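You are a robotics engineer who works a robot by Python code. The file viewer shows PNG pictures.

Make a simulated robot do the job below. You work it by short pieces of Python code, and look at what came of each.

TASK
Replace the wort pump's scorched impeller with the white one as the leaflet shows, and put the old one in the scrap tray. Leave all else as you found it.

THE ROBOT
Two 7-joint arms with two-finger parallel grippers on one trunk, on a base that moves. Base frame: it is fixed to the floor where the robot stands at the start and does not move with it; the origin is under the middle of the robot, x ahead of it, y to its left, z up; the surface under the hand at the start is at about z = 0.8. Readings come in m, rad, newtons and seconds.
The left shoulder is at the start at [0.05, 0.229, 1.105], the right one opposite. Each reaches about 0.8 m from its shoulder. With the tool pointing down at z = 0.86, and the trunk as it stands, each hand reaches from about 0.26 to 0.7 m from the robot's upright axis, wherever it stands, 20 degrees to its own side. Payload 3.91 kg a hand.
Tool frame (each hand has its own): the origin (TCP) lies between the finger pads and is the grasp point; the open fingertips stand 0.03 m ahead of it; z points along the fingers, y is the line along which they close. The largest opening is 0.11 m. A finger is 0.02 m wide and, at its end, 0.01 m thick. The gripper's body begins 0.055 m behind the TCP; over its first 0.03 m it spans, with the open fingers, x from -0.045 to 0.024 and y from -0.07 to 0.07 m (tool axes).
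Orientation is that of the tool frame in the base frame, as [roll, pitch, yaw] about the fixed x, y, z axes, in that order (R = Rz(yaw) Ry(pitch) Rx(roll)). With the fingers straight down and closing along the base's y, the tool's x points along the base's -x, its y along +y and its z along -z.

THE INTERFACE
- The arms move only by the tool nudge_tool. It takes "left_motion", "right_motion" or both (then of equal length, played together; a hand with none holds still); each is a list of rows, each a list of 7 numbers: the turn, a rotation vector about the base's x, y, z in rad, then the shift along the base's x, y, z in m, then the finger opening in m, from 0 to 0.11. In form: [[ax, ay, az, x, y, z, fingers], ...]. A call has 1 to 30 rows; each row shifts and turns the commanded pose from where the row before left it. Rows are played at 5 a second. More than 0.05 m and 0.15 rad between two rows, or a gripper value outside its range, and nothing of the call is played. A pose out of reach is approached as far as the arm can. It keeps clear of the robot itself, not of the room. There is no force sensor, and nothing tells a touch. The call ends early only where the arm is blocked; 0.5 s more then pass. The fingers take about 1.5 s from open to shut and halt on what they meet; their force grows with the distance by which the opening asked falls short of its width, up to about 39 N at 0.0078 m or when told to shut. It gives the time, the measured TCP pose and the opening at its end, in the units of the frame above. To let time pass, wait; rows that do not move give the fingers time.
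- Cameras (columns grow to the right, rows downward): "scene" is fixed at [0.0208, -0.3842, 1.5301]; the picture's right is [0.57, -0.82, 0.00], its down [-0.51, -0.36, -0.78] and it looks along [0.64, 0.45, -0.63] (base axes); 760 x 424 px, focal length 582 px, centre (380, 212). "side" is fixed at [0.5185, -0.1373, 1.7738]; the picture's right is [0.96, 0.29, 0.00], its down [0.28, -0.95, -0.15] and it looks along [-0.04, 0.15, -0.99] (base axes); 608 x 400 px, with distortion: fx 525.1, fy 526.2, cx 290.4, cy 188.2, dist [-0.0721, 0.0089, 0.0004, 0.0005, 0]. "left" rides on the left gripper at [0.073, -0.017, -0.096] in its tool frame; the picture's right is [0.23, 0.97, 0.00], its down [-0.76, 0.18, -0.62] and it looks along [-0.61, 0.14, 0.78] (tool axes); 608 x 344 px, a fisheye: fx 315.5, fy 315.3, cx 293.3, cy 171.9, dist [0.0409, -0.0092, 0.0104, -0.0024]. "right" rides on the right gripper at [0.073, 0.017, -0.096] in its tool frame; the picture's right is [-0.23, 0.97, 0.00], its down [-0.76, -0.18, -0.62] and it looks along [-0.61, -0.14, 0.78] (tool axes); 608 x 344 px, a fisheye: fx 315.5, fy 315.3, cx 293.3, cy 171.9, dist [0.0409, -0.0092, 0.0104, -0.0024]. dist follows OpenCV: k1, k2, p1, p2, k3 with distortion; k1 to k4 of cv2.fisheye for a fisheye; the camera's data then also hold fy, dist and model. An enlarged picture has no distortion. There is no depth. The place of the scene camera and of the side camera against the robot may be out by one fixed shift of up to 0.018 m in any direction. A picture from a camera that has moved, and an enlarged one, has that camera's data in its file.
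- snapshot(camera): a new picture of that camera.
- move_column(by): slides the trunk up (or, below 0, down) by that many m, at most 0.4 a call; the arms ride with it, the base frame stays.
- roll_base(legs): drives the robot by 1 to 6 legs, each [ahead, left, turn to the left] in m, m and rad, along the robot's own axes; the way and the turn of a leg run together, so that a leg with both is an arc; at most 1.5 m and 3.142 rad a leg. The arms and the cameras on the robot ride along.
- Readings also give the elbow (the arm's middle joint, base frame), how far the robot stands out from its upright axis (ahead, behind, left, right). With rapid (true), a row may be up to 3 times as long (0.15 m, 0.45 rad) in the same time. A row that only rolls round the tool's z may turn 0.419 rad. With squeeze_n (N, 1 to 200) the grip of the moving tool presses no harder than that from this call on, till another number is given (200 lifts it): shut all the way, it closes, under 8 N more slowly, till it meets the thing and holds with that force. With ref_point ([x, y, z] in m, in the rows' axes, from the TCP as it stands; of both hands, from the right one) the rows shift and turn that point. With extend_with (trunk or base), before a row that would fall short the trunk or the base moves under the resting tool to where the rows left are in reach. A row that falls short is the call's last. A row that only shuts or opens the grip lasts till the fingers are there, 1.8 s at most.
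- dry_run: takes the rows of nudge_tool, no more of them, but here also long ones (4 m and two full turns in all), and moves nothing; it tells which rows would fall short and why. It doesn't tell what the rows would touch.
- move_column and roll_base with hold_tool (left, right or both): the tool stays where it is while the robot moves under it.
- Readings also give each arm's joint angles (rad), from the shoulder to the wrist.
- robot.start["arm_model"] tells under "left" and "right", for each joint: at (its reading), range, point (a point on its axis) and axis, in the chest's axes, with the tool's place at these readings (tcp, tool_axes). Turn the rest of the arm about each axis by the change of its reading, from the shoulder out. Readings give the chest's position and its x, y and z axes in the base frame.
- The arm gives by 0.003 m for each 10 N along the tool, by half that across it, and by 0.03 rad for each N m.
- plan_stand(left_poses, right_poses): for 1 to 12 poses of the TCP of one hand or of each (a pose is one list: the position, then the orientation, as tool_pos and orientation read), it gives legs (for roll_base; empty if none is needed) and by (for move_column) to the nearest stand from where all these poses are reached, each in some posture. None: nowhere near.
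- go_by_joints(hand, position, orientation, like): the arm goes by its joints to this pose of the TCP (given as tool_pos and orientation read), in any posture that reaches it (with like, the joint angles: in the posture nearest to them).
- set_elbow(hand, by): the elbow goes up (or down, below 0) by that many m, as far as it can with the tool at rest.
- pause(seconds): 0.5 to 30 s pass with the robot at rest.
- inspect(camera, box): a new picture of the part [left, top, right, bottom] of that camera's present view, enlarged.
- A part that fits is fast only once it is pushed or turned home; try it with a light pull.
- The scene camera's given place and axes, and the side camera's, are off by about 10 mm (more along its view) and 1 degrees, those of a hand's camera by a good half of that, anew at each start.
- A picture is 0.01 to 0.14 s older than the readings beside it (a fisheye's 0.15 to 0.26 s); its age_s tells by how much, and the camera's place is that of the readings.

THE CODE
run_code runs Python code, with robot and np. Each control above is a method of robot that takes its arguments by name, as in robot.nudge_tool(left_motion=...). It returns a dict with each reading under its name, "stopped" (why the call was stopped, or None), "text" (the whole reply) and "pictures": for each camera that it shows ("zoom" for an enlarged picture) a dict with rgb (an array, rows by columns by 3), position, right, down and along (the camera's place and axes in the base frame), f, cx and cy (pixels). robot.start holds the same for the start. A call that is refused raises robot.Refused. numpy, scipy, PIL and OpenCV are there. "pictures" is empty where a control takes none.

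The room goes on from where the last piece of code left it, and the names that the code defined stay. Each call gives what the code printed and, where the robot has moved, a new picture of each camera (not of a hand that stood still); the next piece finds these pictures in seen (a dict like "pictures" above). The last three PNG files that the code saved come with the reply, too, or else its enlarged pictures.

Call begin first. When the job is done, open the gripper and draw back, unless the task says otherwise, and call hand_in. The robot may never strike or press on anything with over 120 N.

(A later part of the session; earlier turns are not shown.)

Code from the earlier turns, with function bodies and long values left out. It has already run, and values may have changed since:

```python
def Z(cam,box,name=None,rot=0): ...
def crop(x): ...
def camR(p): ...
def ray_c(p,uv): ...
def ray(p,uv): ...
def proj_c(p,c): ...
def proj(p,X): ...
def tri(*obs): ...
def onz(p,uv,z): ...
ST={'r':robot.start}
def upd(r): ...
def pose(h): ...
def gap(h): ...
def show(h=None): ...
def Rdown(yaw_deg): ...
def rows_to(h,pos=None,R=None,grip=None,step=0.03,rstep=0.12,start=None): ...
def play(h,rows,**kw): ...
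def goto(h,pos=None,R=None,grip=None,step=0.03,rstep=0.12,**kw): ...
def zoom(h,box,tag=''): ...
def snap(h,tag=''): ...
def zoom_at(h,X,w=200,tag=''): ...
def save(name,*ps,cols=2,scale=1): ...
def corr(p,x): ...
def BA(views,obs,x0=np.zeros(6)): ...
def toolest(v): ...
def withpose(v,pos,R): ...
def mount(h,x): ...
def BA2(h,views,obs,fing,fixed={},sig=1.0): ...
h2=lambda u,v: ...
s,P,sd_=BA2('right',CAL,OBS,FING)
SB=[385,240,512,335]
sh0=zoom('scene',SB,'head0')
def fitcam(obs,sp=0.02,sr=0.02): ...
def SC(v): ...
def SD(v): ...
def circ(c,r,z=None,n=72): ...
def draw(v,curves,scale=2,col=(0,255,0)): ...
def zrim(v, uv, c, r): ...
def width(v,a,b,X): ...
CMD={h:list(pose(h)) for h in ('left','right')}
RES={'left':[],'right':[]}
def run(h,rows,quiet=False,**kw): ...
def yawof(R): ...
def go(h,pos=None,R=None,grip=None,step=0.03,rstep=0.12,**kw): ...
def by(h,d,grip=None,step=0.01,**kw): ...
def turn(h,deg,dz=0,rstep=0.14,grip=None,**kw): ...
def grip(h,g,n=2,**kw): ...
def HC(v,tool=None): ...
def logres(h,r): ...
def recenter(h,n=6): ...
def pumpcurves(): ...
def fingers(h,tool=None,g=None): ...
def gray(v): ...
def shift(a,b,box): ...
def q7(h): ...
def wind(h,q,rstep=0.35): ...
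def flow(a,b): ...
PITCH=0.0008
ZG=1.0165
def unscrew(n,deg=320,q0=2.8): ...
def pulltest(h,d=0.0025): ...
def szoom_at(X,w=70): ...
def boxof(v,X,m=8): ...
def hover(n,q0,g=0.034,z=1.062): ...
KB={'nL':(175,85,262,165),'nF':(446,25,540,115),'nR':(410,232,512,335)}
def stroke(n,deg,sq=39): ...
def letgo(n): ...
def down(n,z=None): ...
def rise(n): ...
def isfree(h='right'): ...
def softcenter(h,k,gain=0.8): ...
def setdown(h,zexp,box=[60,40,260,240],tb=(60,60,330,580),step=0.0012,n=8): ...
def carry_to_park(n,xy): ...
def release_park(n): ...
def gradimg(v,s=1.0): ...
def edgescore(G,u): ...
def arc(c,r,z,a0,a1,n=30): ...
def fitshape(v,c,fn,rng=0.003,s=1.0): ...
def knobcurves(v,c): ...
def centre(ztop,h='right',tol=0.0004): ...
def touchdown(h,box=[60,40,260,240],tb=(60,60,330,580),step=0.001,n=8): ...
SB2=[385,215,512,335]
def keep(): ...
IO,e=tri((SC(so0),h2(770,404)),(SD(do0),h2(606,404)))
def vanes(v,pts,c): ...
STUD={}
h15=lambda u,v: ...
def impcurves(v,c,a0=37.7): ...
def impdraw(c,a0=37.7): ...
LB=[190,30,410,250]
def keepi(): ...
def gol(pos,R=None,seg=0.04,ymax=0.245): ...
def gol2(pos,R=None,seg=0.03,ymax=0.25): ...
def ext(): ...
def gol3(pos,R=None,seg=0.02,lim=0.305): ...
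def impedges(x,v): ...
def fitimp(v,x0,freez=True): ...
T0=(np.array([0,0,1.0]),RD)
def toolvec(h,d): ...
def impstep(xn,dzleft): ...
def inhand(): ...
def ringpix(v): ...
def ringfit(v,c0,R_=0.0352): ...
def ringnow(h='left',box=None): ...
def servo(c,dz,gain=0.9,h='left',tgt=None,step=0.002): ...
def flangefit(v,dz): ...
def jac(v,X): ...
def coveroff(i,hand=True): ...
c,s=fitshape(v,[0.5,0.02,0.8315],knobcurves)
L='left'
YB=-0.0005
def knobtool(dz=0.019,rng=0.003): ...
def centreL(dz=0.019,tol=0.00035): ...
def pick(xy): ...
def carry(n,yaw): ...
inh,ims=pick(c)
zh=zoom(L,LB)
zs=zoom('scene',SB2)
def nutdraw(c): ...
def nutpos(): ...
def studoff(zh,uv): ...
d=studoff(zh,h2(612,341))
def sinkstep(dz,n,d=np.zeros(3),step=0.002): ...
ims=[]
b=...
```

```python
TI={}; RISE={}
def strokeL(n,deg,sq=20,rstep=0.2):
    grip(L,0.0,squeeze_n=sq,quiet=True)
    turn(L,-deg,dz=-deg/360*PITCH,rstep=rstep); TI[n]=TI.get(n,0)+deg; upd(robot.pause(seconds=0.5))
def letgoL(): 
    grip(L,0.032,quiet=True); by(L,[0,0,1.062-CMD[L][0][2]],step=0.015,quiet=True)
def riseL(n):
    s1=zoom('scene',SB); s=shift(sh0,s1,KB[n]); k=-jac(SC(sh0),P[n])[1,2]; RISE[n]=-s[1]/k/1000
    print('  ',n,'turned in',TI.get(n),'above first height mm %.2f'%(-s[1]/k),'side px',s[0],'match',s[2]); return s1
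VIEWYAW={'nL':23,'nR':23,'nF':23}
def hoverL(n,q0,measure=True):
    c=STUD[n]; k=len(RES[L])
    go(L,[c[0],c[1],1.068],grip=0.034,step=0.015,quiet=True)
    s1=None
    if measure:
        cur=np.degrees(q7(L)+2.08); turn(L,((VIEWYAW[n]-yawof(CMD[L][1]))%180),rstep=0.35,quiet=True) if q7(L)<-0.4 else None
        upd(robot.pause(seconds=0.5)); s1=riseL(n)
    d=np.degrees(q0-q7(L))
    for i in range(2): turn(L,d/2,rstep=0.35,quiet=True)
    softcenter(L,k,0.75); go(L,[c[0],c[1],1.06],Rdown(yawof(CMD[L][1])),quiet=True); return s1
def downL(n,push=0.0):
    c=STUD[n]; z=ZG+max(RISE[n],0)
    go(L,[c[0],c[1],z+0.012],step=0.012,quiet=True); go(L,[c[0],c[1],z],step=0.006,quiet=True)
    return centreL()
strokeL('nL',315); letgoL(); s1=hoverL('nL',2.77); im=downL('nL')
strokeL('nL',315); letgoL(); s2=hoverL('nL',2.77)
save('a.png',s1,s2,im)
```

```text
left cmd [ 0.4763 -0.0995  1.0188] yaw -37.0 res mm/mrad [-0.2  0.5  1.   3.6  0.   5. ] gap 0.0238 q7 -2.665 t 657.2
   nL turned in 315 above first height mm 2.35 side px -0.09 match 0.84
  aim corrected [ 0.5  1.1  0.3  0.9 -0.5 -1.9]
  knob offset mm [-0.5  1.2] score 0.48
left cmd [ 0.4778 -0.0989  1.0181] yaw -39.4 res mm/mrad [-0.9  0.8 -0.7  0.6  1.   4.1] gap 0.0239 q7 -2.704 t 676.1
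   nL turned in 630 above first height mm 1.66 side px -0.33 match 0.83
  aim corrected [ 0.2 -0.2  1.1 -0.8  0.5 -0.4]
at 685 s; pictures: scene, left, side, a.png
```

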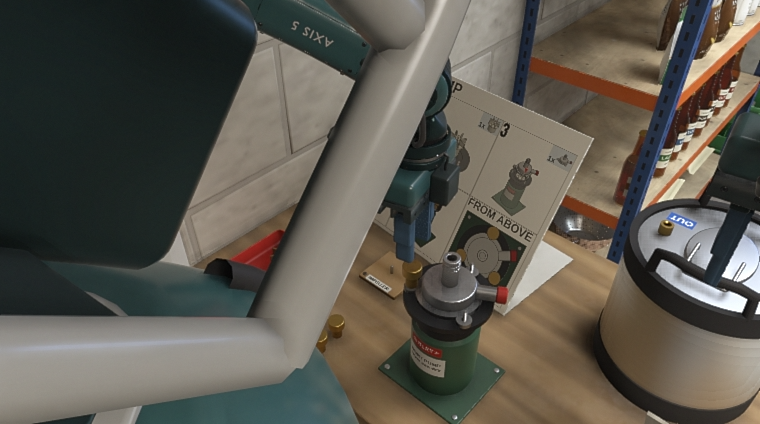

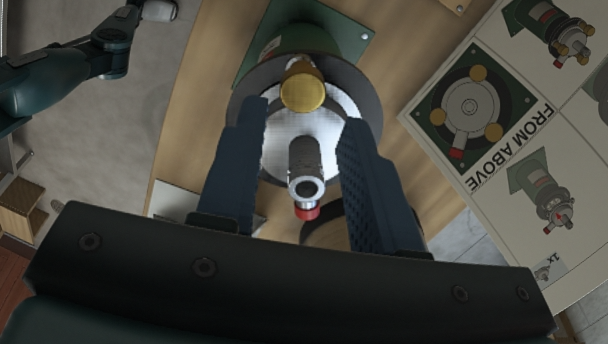

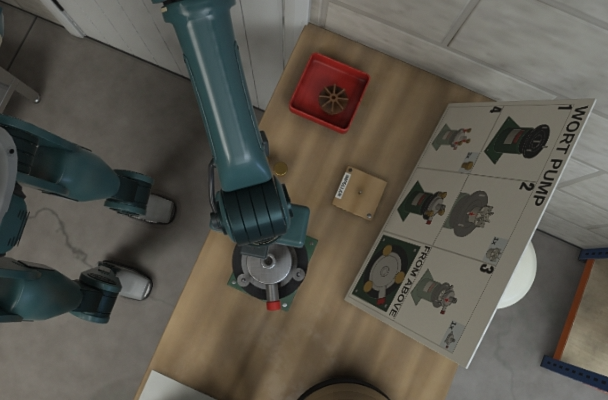

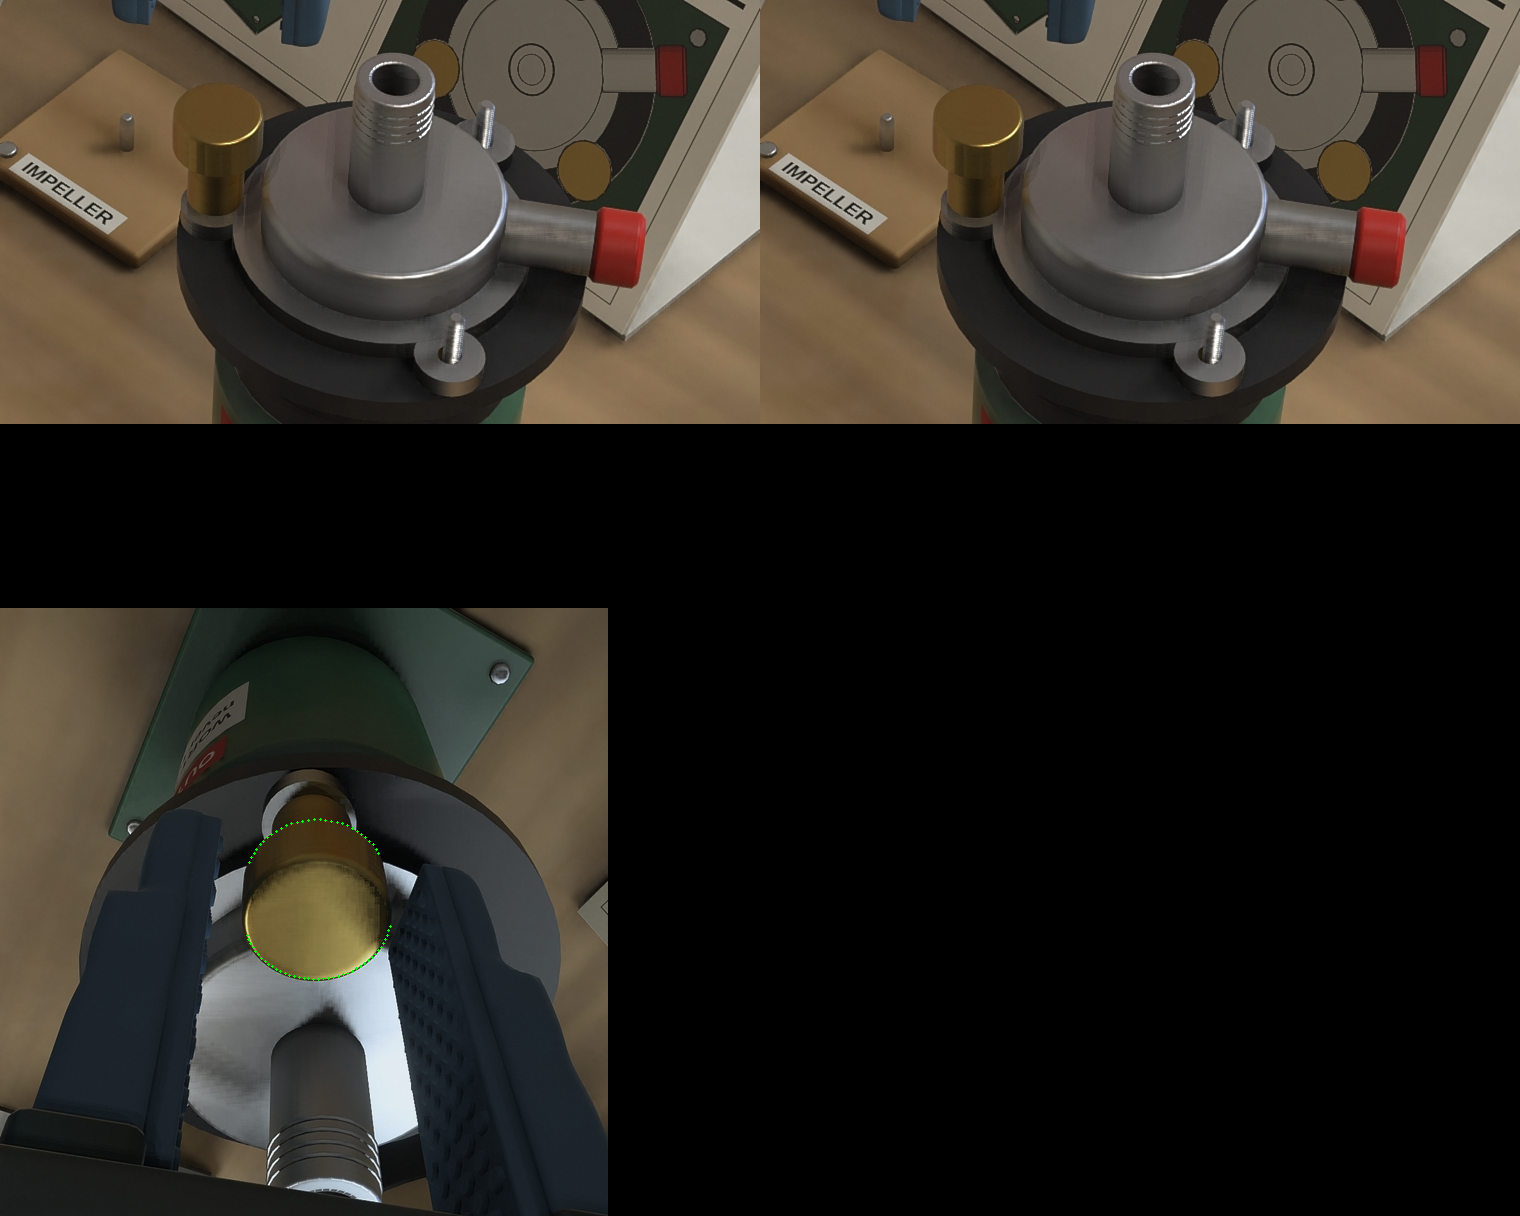

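```python
for i in range(2):
    downL('nL'); strokeL('nL',315); letgoL()
    s2=hoverL('nL',2.77 if i==0 else -1.9)
def fetch(xy):
    k=len(RES[L]); by(L,[0,0,1.09-CMD[L][0][2]],quiet=True)
    assert abs(q7(L)+2.08)<1.5
    ok=gol3([0.49,-0.02,1.08],Rdown(0),seg=0.06) and gol3([xy[0],xy[1],0.96],seg=0.05) and gol3([xy[0],xy[1],0.90],seg=0.03); assert ok
    softcenter(L,k); go(L,[xy[0],xy[1],0.885],Rdown(0),grip=0.04,step=0.01,quiet=True); upd(robot.pause(seconds=0.5))
    zh=zoom(L,LB); v=HC(zh,CMD[L]); c,s=fitshape(v,[xy[0],xy[1],0.8315],knobcurves,rng=0.004); print(c,s); assert s>0.3
    return c
c=fetch((0.462,0.022)); inh,ims=pick(c); save('a.png',*ims,cols=3)
carry('nR',120); upd(robot.pause(seconds=0.5))
zh=zoom(L,LB); zs=zoom('scene',SB2)
save('b.png',draw(HC(zh,CMD[L]),[circ(STUD['nR'],.0015,n=12),circ(STUD['nR'],.0025,.965,n=12)],2)); save('c.png',draw(SC(zs),nutdraw(nutpos()),2))
```

```text
knob offset mm [-0.9  0.9] score 0.48
left cmd [ 0.4774 -0.0985  1.0175] yaw -39.5 res mm/mrad [-0.7  0.5 -1.4 -0.6  2.   7.6] gap 0.0237 q7 -2.709 t 695.6
   nL turned in 945 above first height mm 1.01 side px 0.38 match 0.83
  aim corrected [-0.1  0.4  0.8  0.3  0.  -0.2]
  knob offset mm [-2.   0.2] score 0.48
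left cmd [ 0.4766 -0.0975  1.0168] yaw -39.7 res mm/mrad [-0.2 -0.5 -0.8  4.6 -2.   0.5] gap 0.0242 q7 -2.707 t 715.2
   nL turned in 1260 above first height mm 0.34 side px 0.16 match 0.85
  aim corrected [ 0.4 -0.3  0.   1.4 -0.5  1. ]
   [ 0.483 -0.06   1.085] elbow [0.3118, 0.1808, 1.3278] outer y 0.252 [-1.2  0.3  1.2]
   [ 0.49 -0.02  1.08] elbow [0.2951, 0.2074, 1.3191] outer y 0.277 [-2.5  0.4  0.7]
   [ 0.481 -0.006  1.04 ] elbow [0.2906, 0.218, 1.2998] outer y 0.287 [ 0.6  0.  -0.5]
   [0.471 0.008 1.   ] elbow [0.2882, 0.2244, 1.2867] outer y 0.296 [-1.9  0.5 -0.1]
   [0.462 0.022 0.96 ] elbow [0.2819, 0.2319, 1.271] outer y 0.304 [ 0.  -0.5  0.7]
   [0.462 0.022 0.93 ] elbow [0.2921, 0.2261, 1.2587] outer y 0.297 [-1.2 -0.7  1.9]
   [0.462 0.022 0.9  ] elbow [0.2939, 0.2173, 1.243] outer y 0.293 [-0.3  1.8  2.7]
  aim corrected [-0.7  0.2  0.7 -0.   2.5 -0.4]
[0.4613 0.0204 0.8315] 0.4777136225979439
left cmd [0.4613 0.0204 0.851 ] yaw -0.0 res mm/mrad [ 0.5 -0.3 -0.1  0.6 -6.   0.6] gap 0.0398 q7 -2.194 t 734.1
  knob offset mm [1.2 1.5] score 0.43
  knob offset mm [-0.7  0.2] score 0.45
left cmd [0.4618 0.0221 0.851 ] yaw -0.0 res mm/mrad [ 0.4  0.2 -0.7  0.6 -6.   0.6] gap 0.0242 q7 -2.201 t 737.3
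  knob offset mm [0.4 0.3] score 0.41
   [0.462 0.022 0.93 ] elbow [0.2887, 0.2269, 1.2587] outer y 0.300 [-0.7  0.7 -1. ]
   [0.5 0.  1. ] elbow [0.304, 0.2065, 1.2862] outer y 0.280 [-1.3  0.3  1. ]
   [ 0.5  -0.03  1.09] elbow [0.3053, 0.1963, 1.3235] outer y 0.266 [-3.1 -0.7 -1.1]
   [ 0.483 -0.106  1.092] elbow [0.3298, 0.1488, 1.3324] outer y 0.217 [-0.2 -0.6  0.1]
   [ 0.466 -0.181  1.095] elbow [0.3487, 0.0924, 1.3343] outer y 0.155 [-0.  -0.9 -1. ]
left cmd [ 0.4664 -0.181   1.095 ] yaw 120.0 res mm/mrad [ 0.4 -0.4 -1.2 -4.6 -6.  -2.2] gap 0.0242 q7 0.122 t 747.5
  aim corrected [-0.7 -0.2 -0.4 -0.4 -2.7 -0.3]
left cmd [ 0.4664 -0.181   1.06  ] yaw 120.0 res mm/mrad [-0.   0.1 -0.  -3.6  2.  -0.2] gap 0.0242 q7 0.143 t 749.3
at 750 s; pictures: scene, left, side, a.png, b.png, c.png
```

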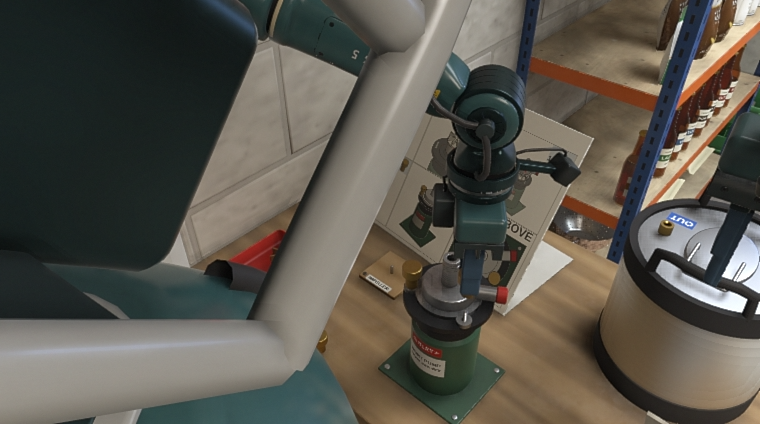

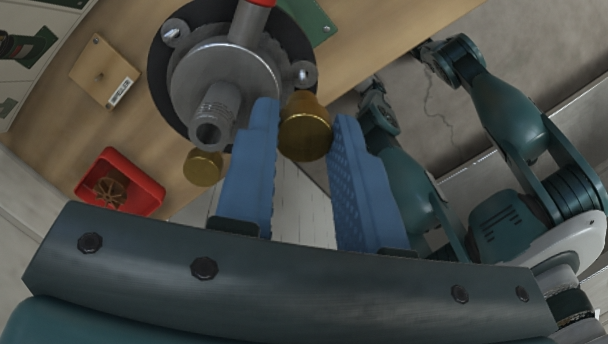

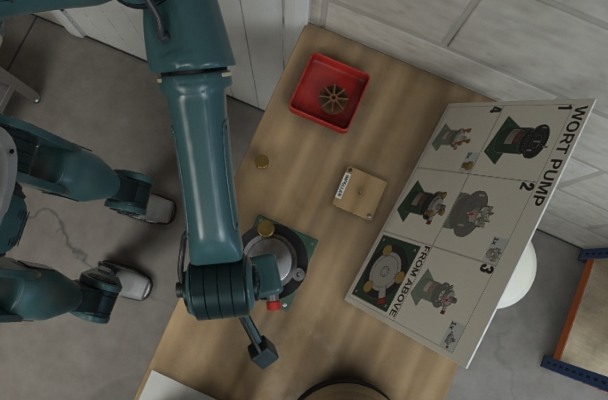

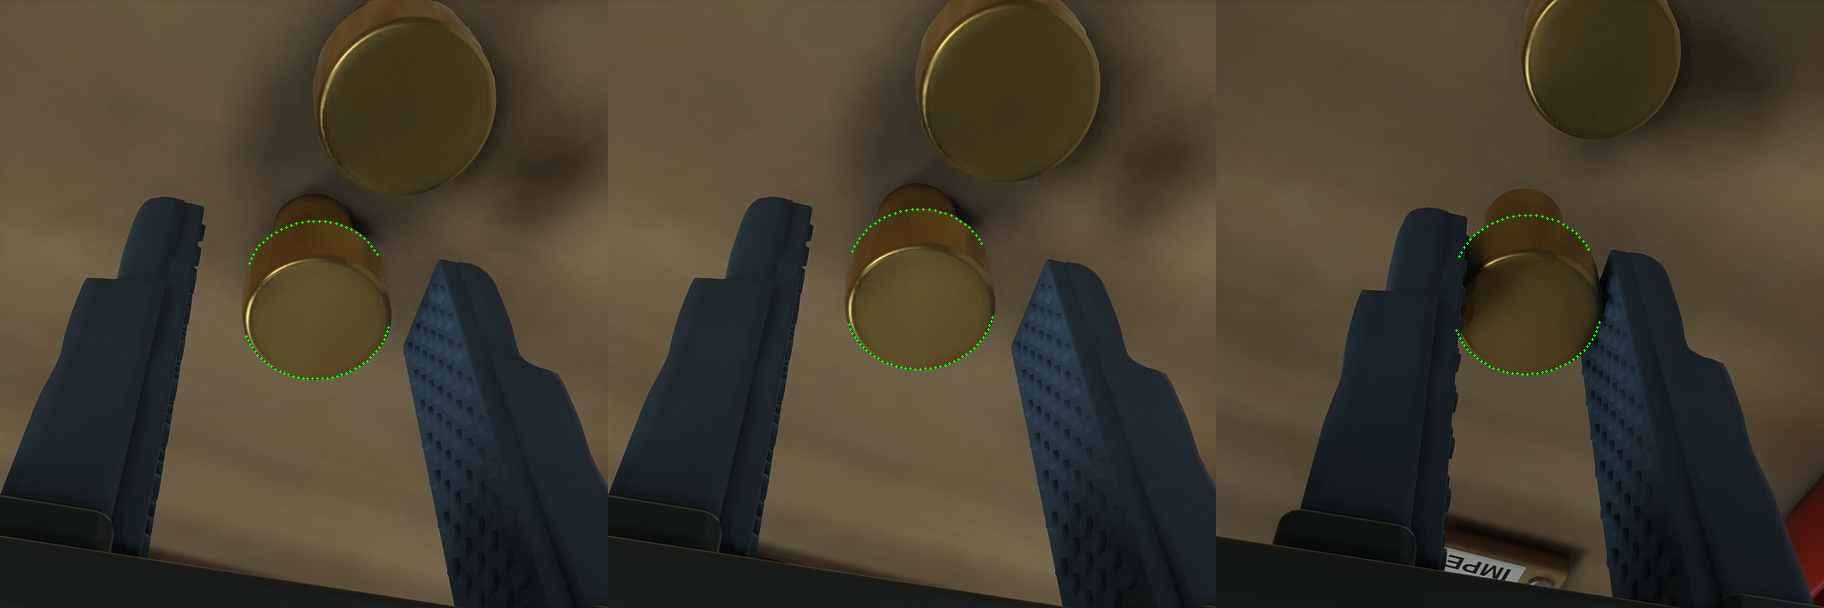

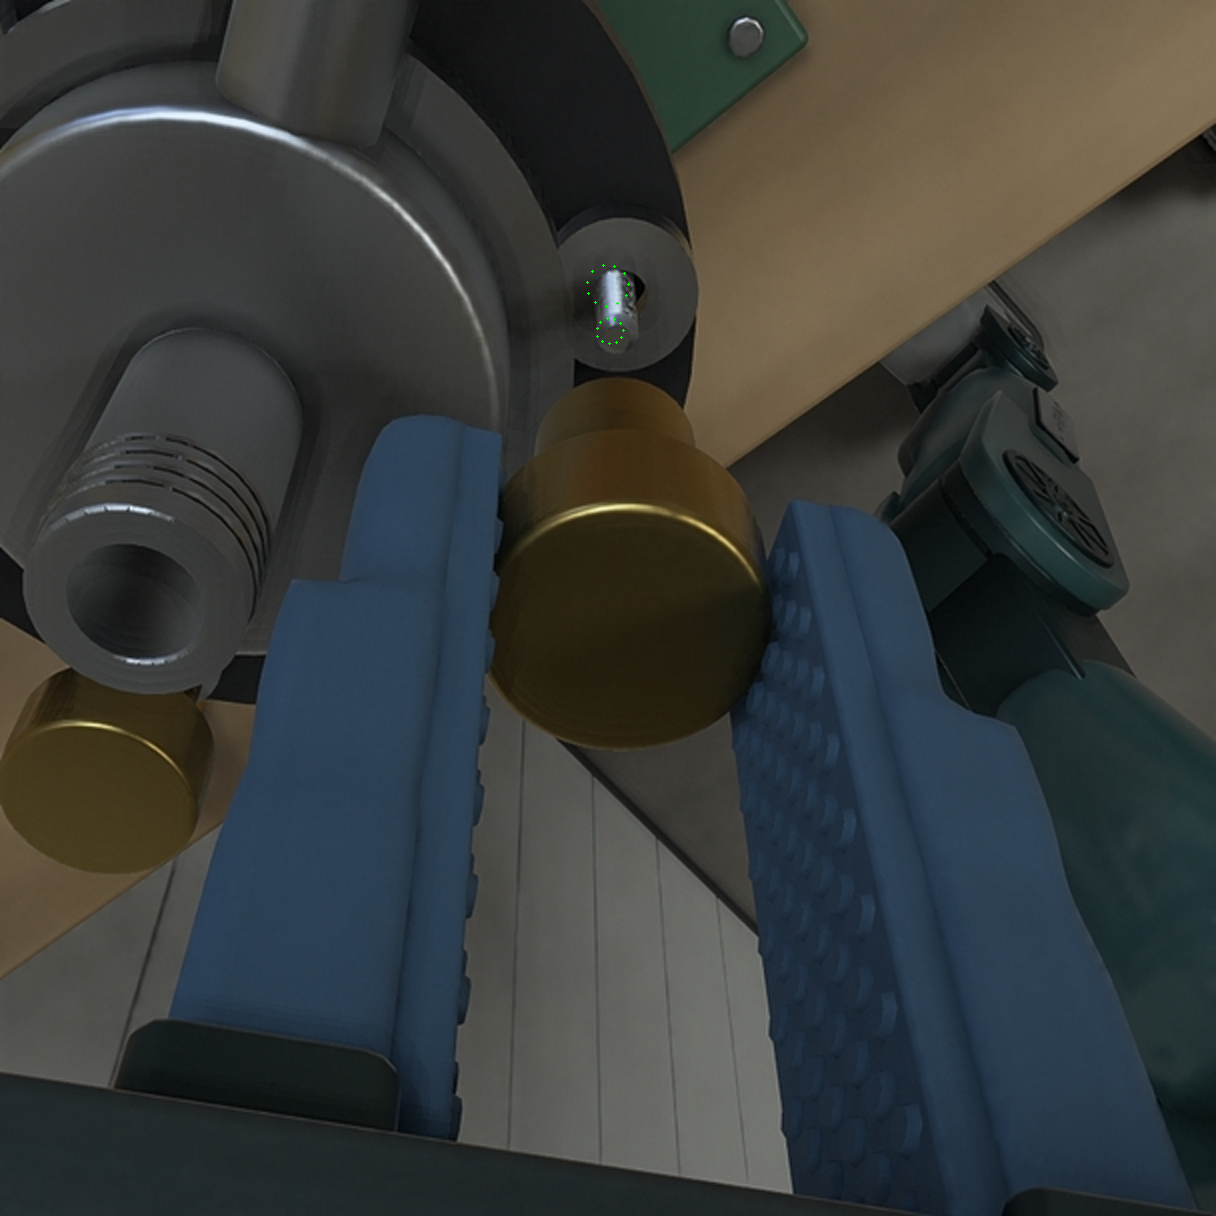

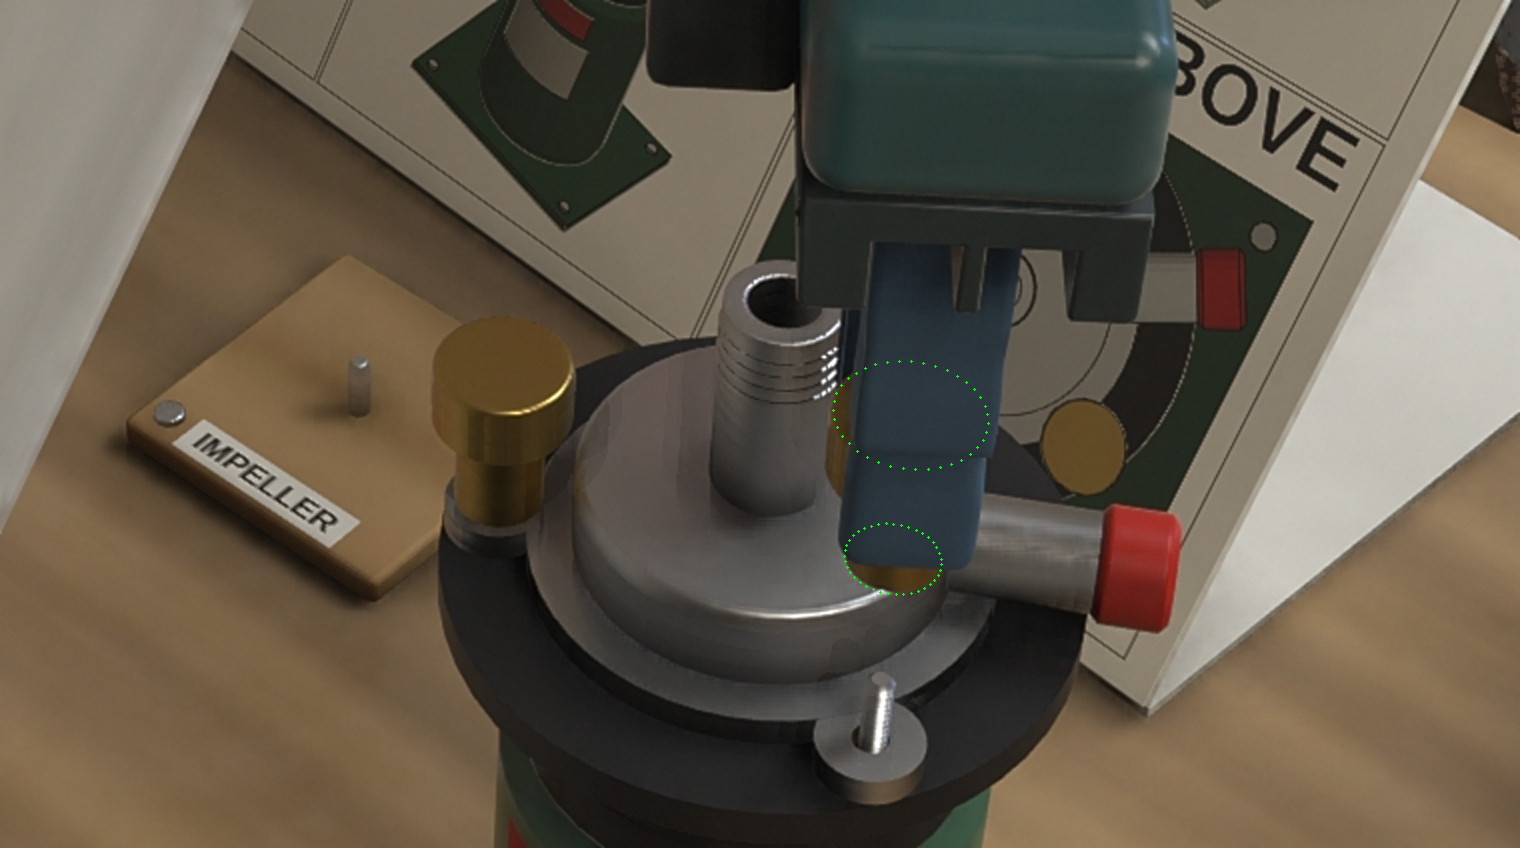

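```python
d=studoff(zh,h2(617,335))-toolvec(L,[0,0.0005,0]); print(d*1000)
def lower_on(n,d):
    ims=[]; by(L,d*0.6+[0,0,-0.012],step=0.004,quiet=True); tot=0
    for dz in (0.012,0.004,0.003,0.003,0.003):
        m,b=sinkstep(dz,n); ims.append(draw(SC(b),nutdraw(nutpos()),1))
        if m<0.3*dz: return False,ims
    return True,ims
def findthread(n,q0):
    turn(L,np.degrees(q0-q7(L)),rstep=0.2)
    for dz in (0.002,0.0015,0.0015,0.0015):
        m,b=sinkstep(dz,n,step=0.001)
        if m<0.3*dz and CMD[L][0][2]<1.0196: break
    return b
ok,ims=lower_on('nR',d); print(ok)
if ok: ims.append(findthread('nR',2.77))
save('a.png',*ims); save('b.png',zoom(L,LB)); print(q7(L),yawof(CMD[L][1]))
```

```text
stud offset mm [-0.81 -0.77  0.  ]
[-0.3733 -0.522  -0.    ]
  z cmd 1.0360 read 1.0356  sank 13.2 of 12.0 mm, side 4.8 px, match 0.63
  z cmd 1.0320 read 1.0325  sank 5.1 of 4.0 mm, side 0.8 px, match 0.74
  z cmd 1.0290 read 1.0279  sank 3.5 of 3.0 mm, side 0.3 px, match 0.80
  z cmd 1.0260 read 1.0253  sank 3.1 of 3.0 mm, side -0.3 px, match 0.85
  z cmd 1.0230 read 1.0224  sank 2.7 of 3.0 mm, side -2.5 px, match 0.84
True
left cmd [ 0.4662 -0.1813  1.023 ] yaw -90.4 res mm/mrad [ 0.8  0.   2.1  0.6  1.  -1.2] gap 0.0242 q7 2.7 t 761.4
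  z cmd 1.0210 read 1.0219  sank 3.0 of 2.0 mm, side -1.0 px, match 0.87
  z cmd 1.0195 read 1.0195  sank 2.2 of 1.5 mm, side 1.1 px, match 0.88
  z cmd 1.0180 read 1.0195  sank 0.0 of 1.5 mm, side -0.1 px, match 0.99
2.697 -90.40071969134236
at 765 s; pictures: scene, left, side, a.png, b.png
```

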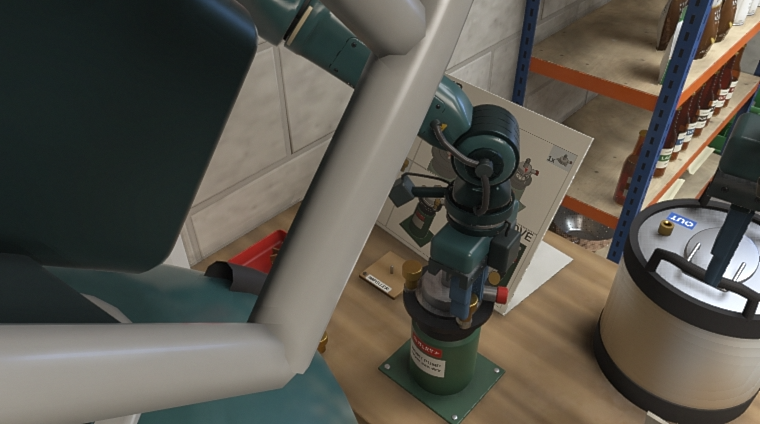

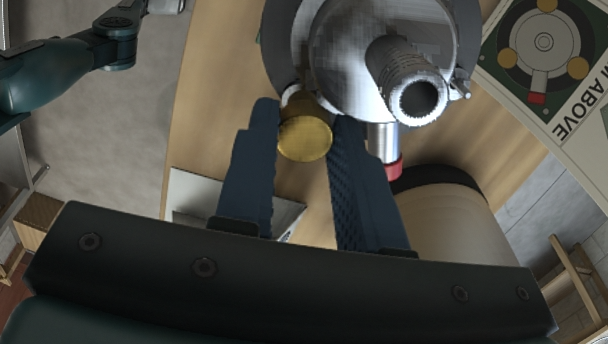

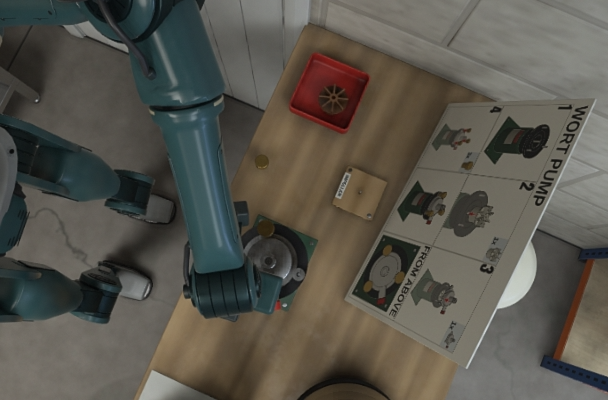

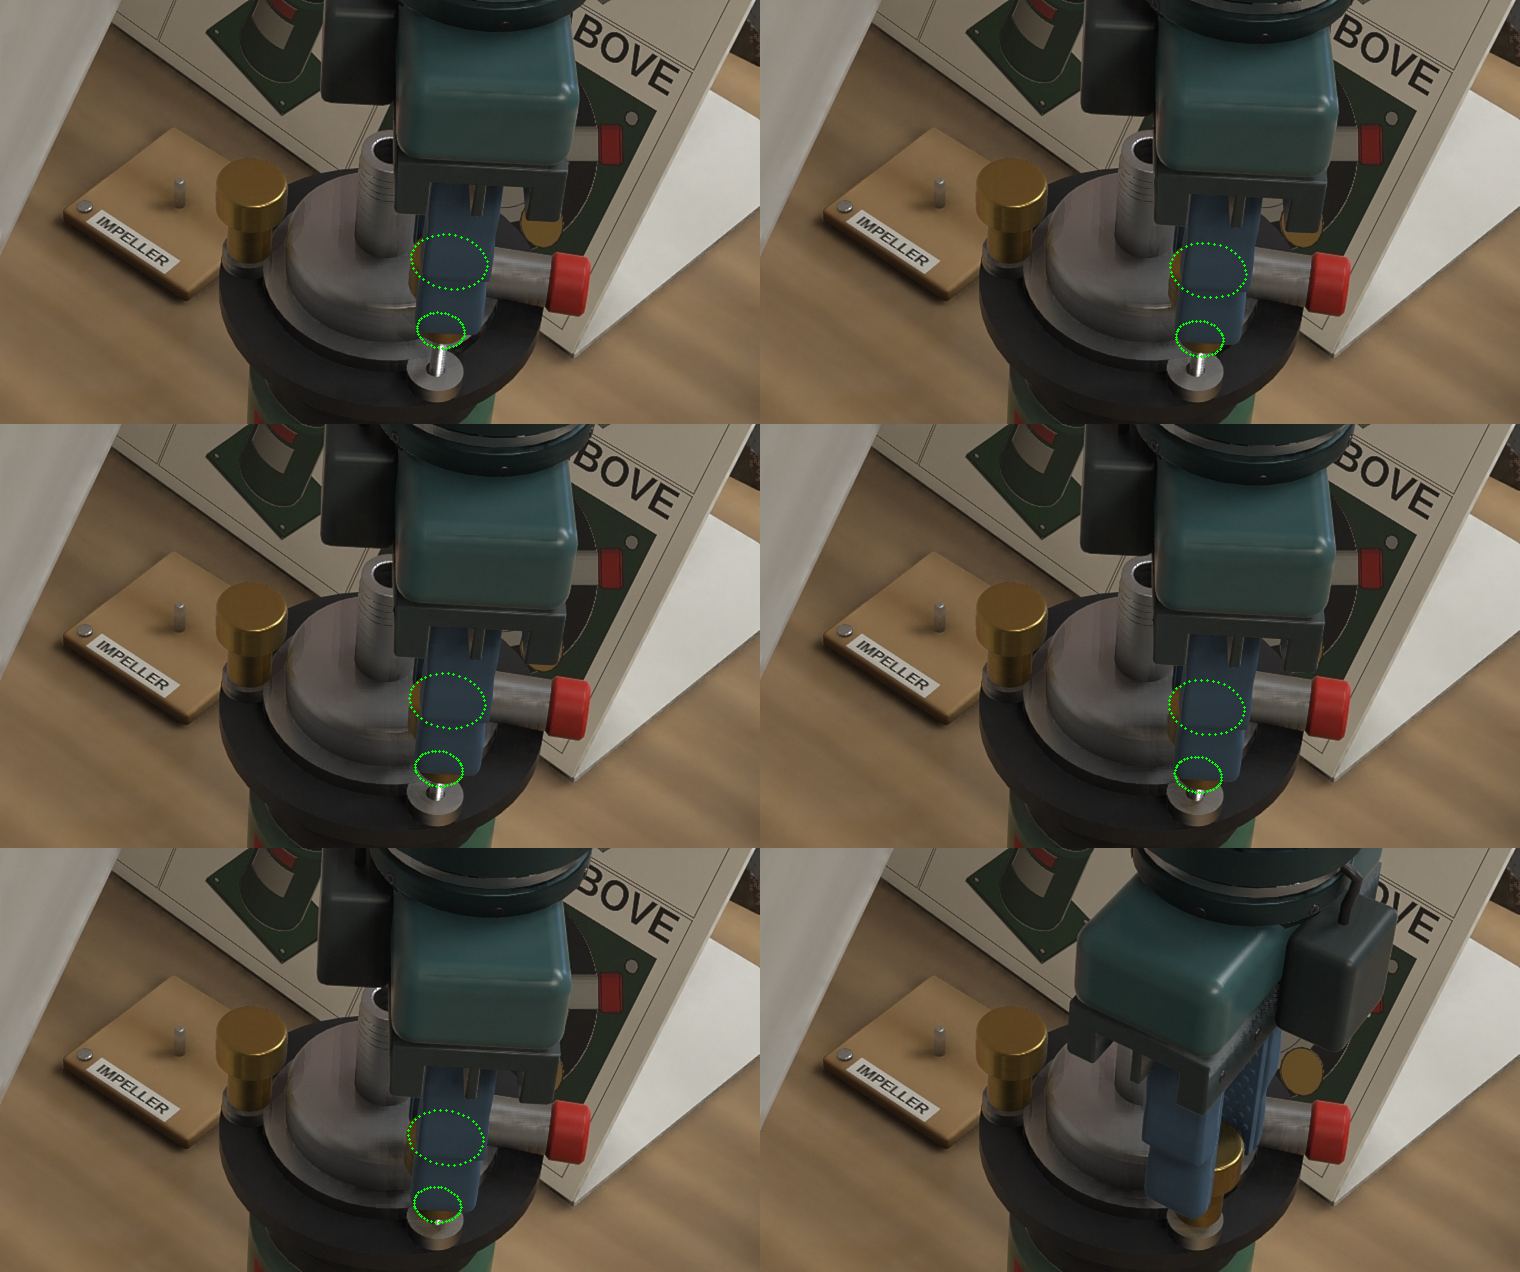

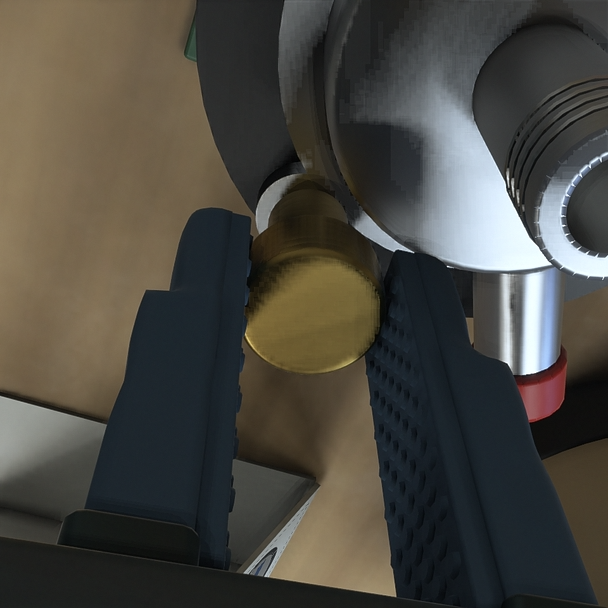

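```python
def rundown(n,deg,q0,qend=-1.9,target=0.0003):
    ims=[]
    strokeL(n,deg); letgoL()
    for i in range(6):
        s=hoverL(n,q0); left=(RISE[n]-target)/PITCH*360
        if left<40: break
        if i==0: assert RISE[n]<0.003
        downL(n)
        dg=min(deg,left)
        if dg<deg:
            # end with the fingers well away from the inlet
            rad=np.degrees(np.arctan2(*(STUD[n]-IO)[1::-1]))
            while abs(((yawof(CMD[L][1])-dg-rad)+90)%180-90)>55: dg-=5
        strokeL(n,dg); letgoL()
        if dg<deg:
            s=hoverL(n,qend); return s
    turn(L,np.degrees(qend-q7(L)),rstep=0.35,quiet=True); return s
s=rundown('nR',270,2.77); save('a.png',s,scale=2); print(q7(L))
```

```text
left cmd [ 0.4662 -0.1813  1.0174] yaw -0.4 res mm/mrad [ 0.6  1.   1.7 -0.6 -0.   5.6] gap 0.0239 q7 -1.892 t 770.7
   nR turned in 270 above first height mm 2.54 side px 1.12 match 0.84
  aim corrected [ 0.4  0.9  0.2 -0.4 -0.4 -0.6]
  knob offset mm [0.5 0.7] score 0.44
left cmd [ 0.4671 -0.1816  1.0184] yaw -2.1 res mm/mrad [-2.1  0.2  1.1 -0.4 -2.   4.2] gap 0.0239 q7 -1.923 t 788.6
   nR turned in 540 above first height mm 1.94 side px 0.75 match 0.85
  aim corrected [ 0.5 -0.5  0.7 -0.3 -0.9 -1. ]
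  knob offset mm [1.4 0.3] score 0.45
left cmd [ 0.4667 -0.1824  1.0178] yaw -2.3 res mm/mrad [-0.1  0.6 -1.4 -1.6 -4.   4.6] gap 0.0238 q7 -1.927 t 806.2
   nR turned in 810 above first height mm 1.39 side px 0.97 match 0.87
  aim corrected [-0.4  0.   0.2  1.1  1.9  1.6]
  knob offset mm [0.3 0.8] score 0.47
left cmd [ 0.4672 -0.1814  1.0173] yaw -2.2 res mm/mrad [-0.8 -0.2  0.6  0.4  3.  -0. ] gap 0.0241 q7 -1.923 t 824.4
   nR turned in 1080 above first height mm 0.78 side px 0.55 match 0.9
  aim corrected [ 0.3  0.   0.2  0.4  0.1 -0.2]
  knob offset mm [-0.6  1.4] score 0.46
left cmd [ 0.4678 -0.1805  1.0168] yaw 51.2 res mm/mrad [-1.8 -1.1  1.4 -2.6  5.   7.7] gap 0.0239 q7 -1.002 t 841.7
   nR turned in 1296.602238812877 above first height mm 0.22 side px 0.47 match 0.91
  aim corrected [-0.1 -0.8  1.   0.9 -1.  -0.2]
-1.787
at 851 s; pictures: scene, left, side, a.png
```

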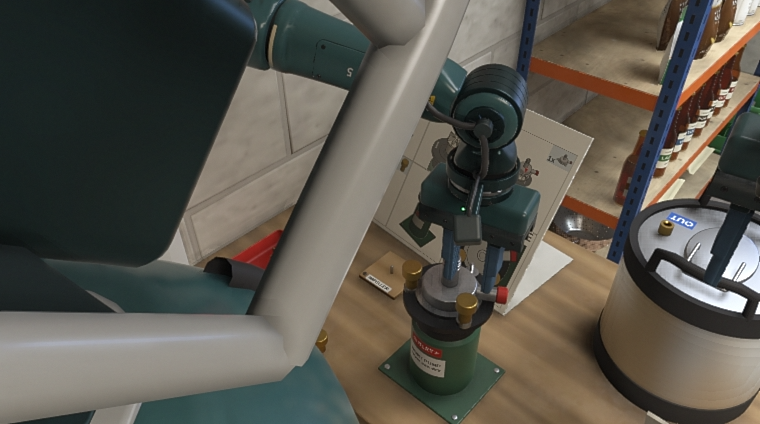

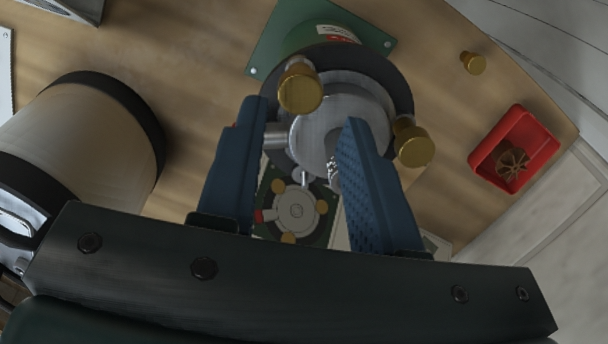

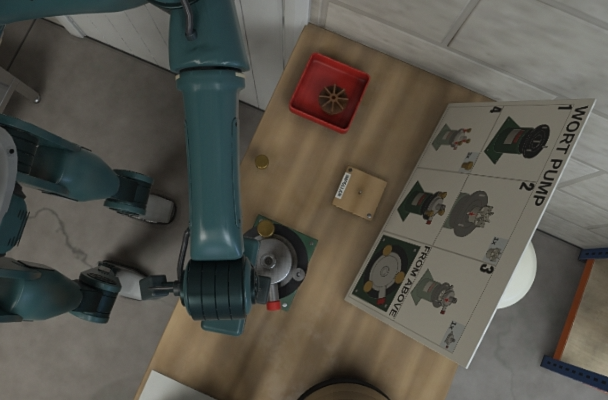

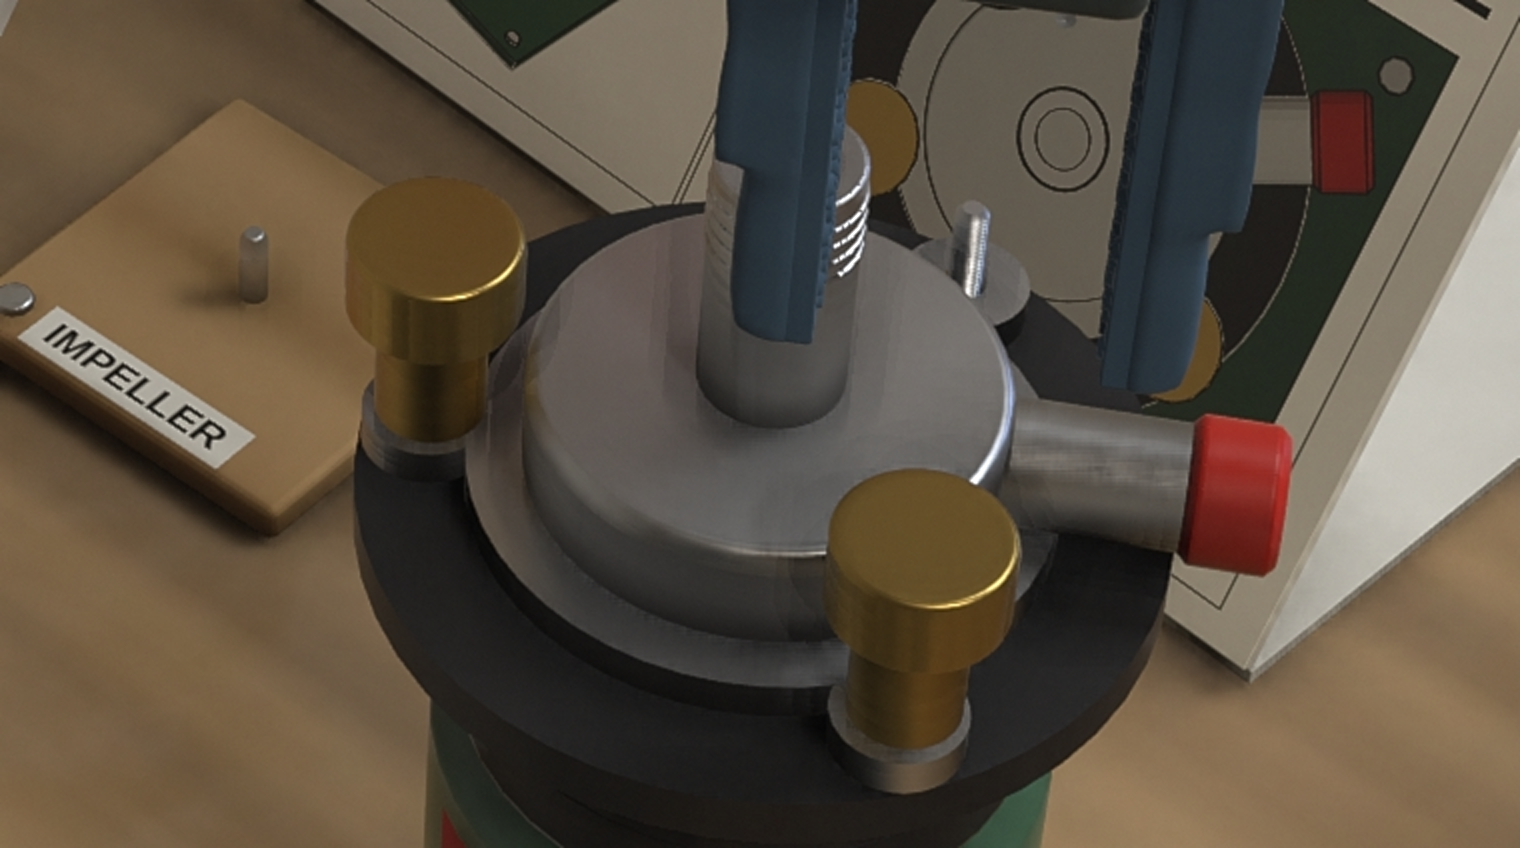

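```python
k=len(RES[L]); by(L,[0,0,1.09-CMD[L][0][2]],quiet=True)
assert gol3([0.48,-0.03,1.08],Rdown(0),seg=0.06) and gol3([0.46,0.01,0.98],seg=0.04)
upd(robot.set_elbow(hand=L,by=0.05)); print(ST['r']['left_elbow'],ext())
xy=(0.426,0.023)
assert gol3([xy[0],xy[1],0.90],seg=0.025); softcenter(L,k)
go(L,[xy[0],xy[1],0.885],Rdown(0),grip=0.04,step=0.01,quiet=True); upd(robot.pause(seconds=0.5))
zh=zoom(L,LB); v=HC(zh,CMD[L]); c,s=fitshape(v,[xy[0],xy[1],0.8315],knobcurves,rng=0.004); print(c,s,ext()); assert s>0.3
inh,ims=pick(c); save('a.png',*ims,cols=3); print(ext())
carry('nF',125); upd(robot.pause(seconds=0.5))
zh=zoom(L,LB); zs=zoom('scene',SB2)
save('b.png',draw(HC(zh,CMD[L]),[circ(STUD['nF'],.0015,n=12),circ(STUD['nF'],.0025,.965,n=12)],2)); save('c.png',draw(SC(zs),nutdraw(nutpos()),2))
```

```text
[ 0.471 -0.131  1.087] elbow [0.3389, 0.135, 1.3258] outer y 0.203 [-1.1  3.4  1.4]
   [ 0.475 -0.08   1.083] elbow [0.3203, 0.1752, 1.3211] outer y 0.242 [-1.4  2.3 -0.2]
   [ 0.48 -0.03  1.08] elbow [0.2993, 0.2042, 1.3143] outer y 0.273 [-1.7 -1.3 -0.4]
   [ 0.473 -0.017  1.047] elbow [0.2931, 0.2142, 1.3028] outer y 0.284 [ 0.2 -0.1  0.1]
   [ 0.467 -0.003  1.013] elbow [0.2891, 0.224, 1.2877] outer y 0.293 [ 0.4 -0.1 -0.8]
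   [0.46 0.01 0.98] elbow [0.2832, 0.2316, 1.275] outer y 0.301 [-0.7  1.3 -0.1]
[0.2946, 0.2073, 1.3221] 0.2833
   [0.452 0.013 0.96 ] elbow [0.2899, 0.215, 1.309] outer y 0.290 [-0.4  2.1  1. ]
   [0.443 0.016 0.94 ] elbow [0.2901, 0.2255, 1.2864] outer y 0.297 [-1.   2.6  0. ]
   [0.434 0.02  0.92 ] elbow [0.2832, 0.2266, 1.2641] outer y 0.303 [-0.9  2.3 -1.3]
   [0.426 0.023 0.9  ] elbow [0.2797, 0.2363, 1.2464] outer y 0.308 [-1.   1.8  0.2]
   raised [0.3, 0.2094, 1.2926] 0.2833
  aim corrected [-0.6  1.3  0.  -1.7  0.1  1.1]
[0.4265 0.0244 0.8315] 0.3937510945126184 0.2853
left cmd [0.4265 0.0244 0.851 ] yaw 0.0 res mm/mrad [-0.1 -0.5 -0.4  0.6 -2.   1.6] gap 0.0401 q7 -2.084 t 867.3
  knob offset mm [-0.3  1. ] score 0.42
  knob offset mm [ 0.4 -0. ] score 0.41
left cmd [0.4266 0.0254 0.851 ] yaw 0.0 res mm/mrad [ 0.3 -0.2 -0.1  0.6 -2.   0.4] gap 0.024 q7 -2.094 t 870.6
  knob offset mm [-0.5  0.4] score 0.41
0.3023
   [0.427 0.025 0.93 ] elbow [0.2696, 0.2434, 1.2614] outer y 0.316 [-1.9 -0.   1.4]
   raised [0.2872, 0.2209, 1.3071] 0.2943
   [0.463 0.013 0.965] elbow [0.2907, 0.2235, 1.289] outer y 0.293 [ 1.3 -0.4  1.5]
   [0.5 0.  1. ] elbow [0.3077, 0.2031, 1.3036] outer y 0.274 [-0.7  1.   0.6]
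   [ 0.5  -0.03  1.09] elbow [0.3024, 0.1851, 1.3439] outer y 0.259 [ 0.1 -2.9  0.1]
   [ 0.521 -0.09   1.092] elbow [0.3331, 0.1386, 1.3425] outer y 0.209 [-0.9 -1.  -0.2]
   [ 0.542 -0.149  1.095] elbow [0.3518, 0.0795, 1.3371] outer y 0.150 [-0.  -0.8  0.6]
left cmd [ 0.5422 -0.1492  1.095 ] yaw 125.0 res mm/mrad [-0.9  0.6 -0.  -1.6 -3.  -1.9] gap 0.024 q7 -0.098 t 882.4
  aim corrected [-0.4 -0.4  0.5  0.6 -0.9  0. ]
left cmd [ 0.5422 -0.1492  1.06  ] yaw 125.0 res mm/mrad [-0.5  0.1 -1.3 -1.6 -2.   5.1] gap 0.024 q7 -0.087 t 884.4
at 885 s; pictures: scene, left, side, a.png, b.png, c.png
```

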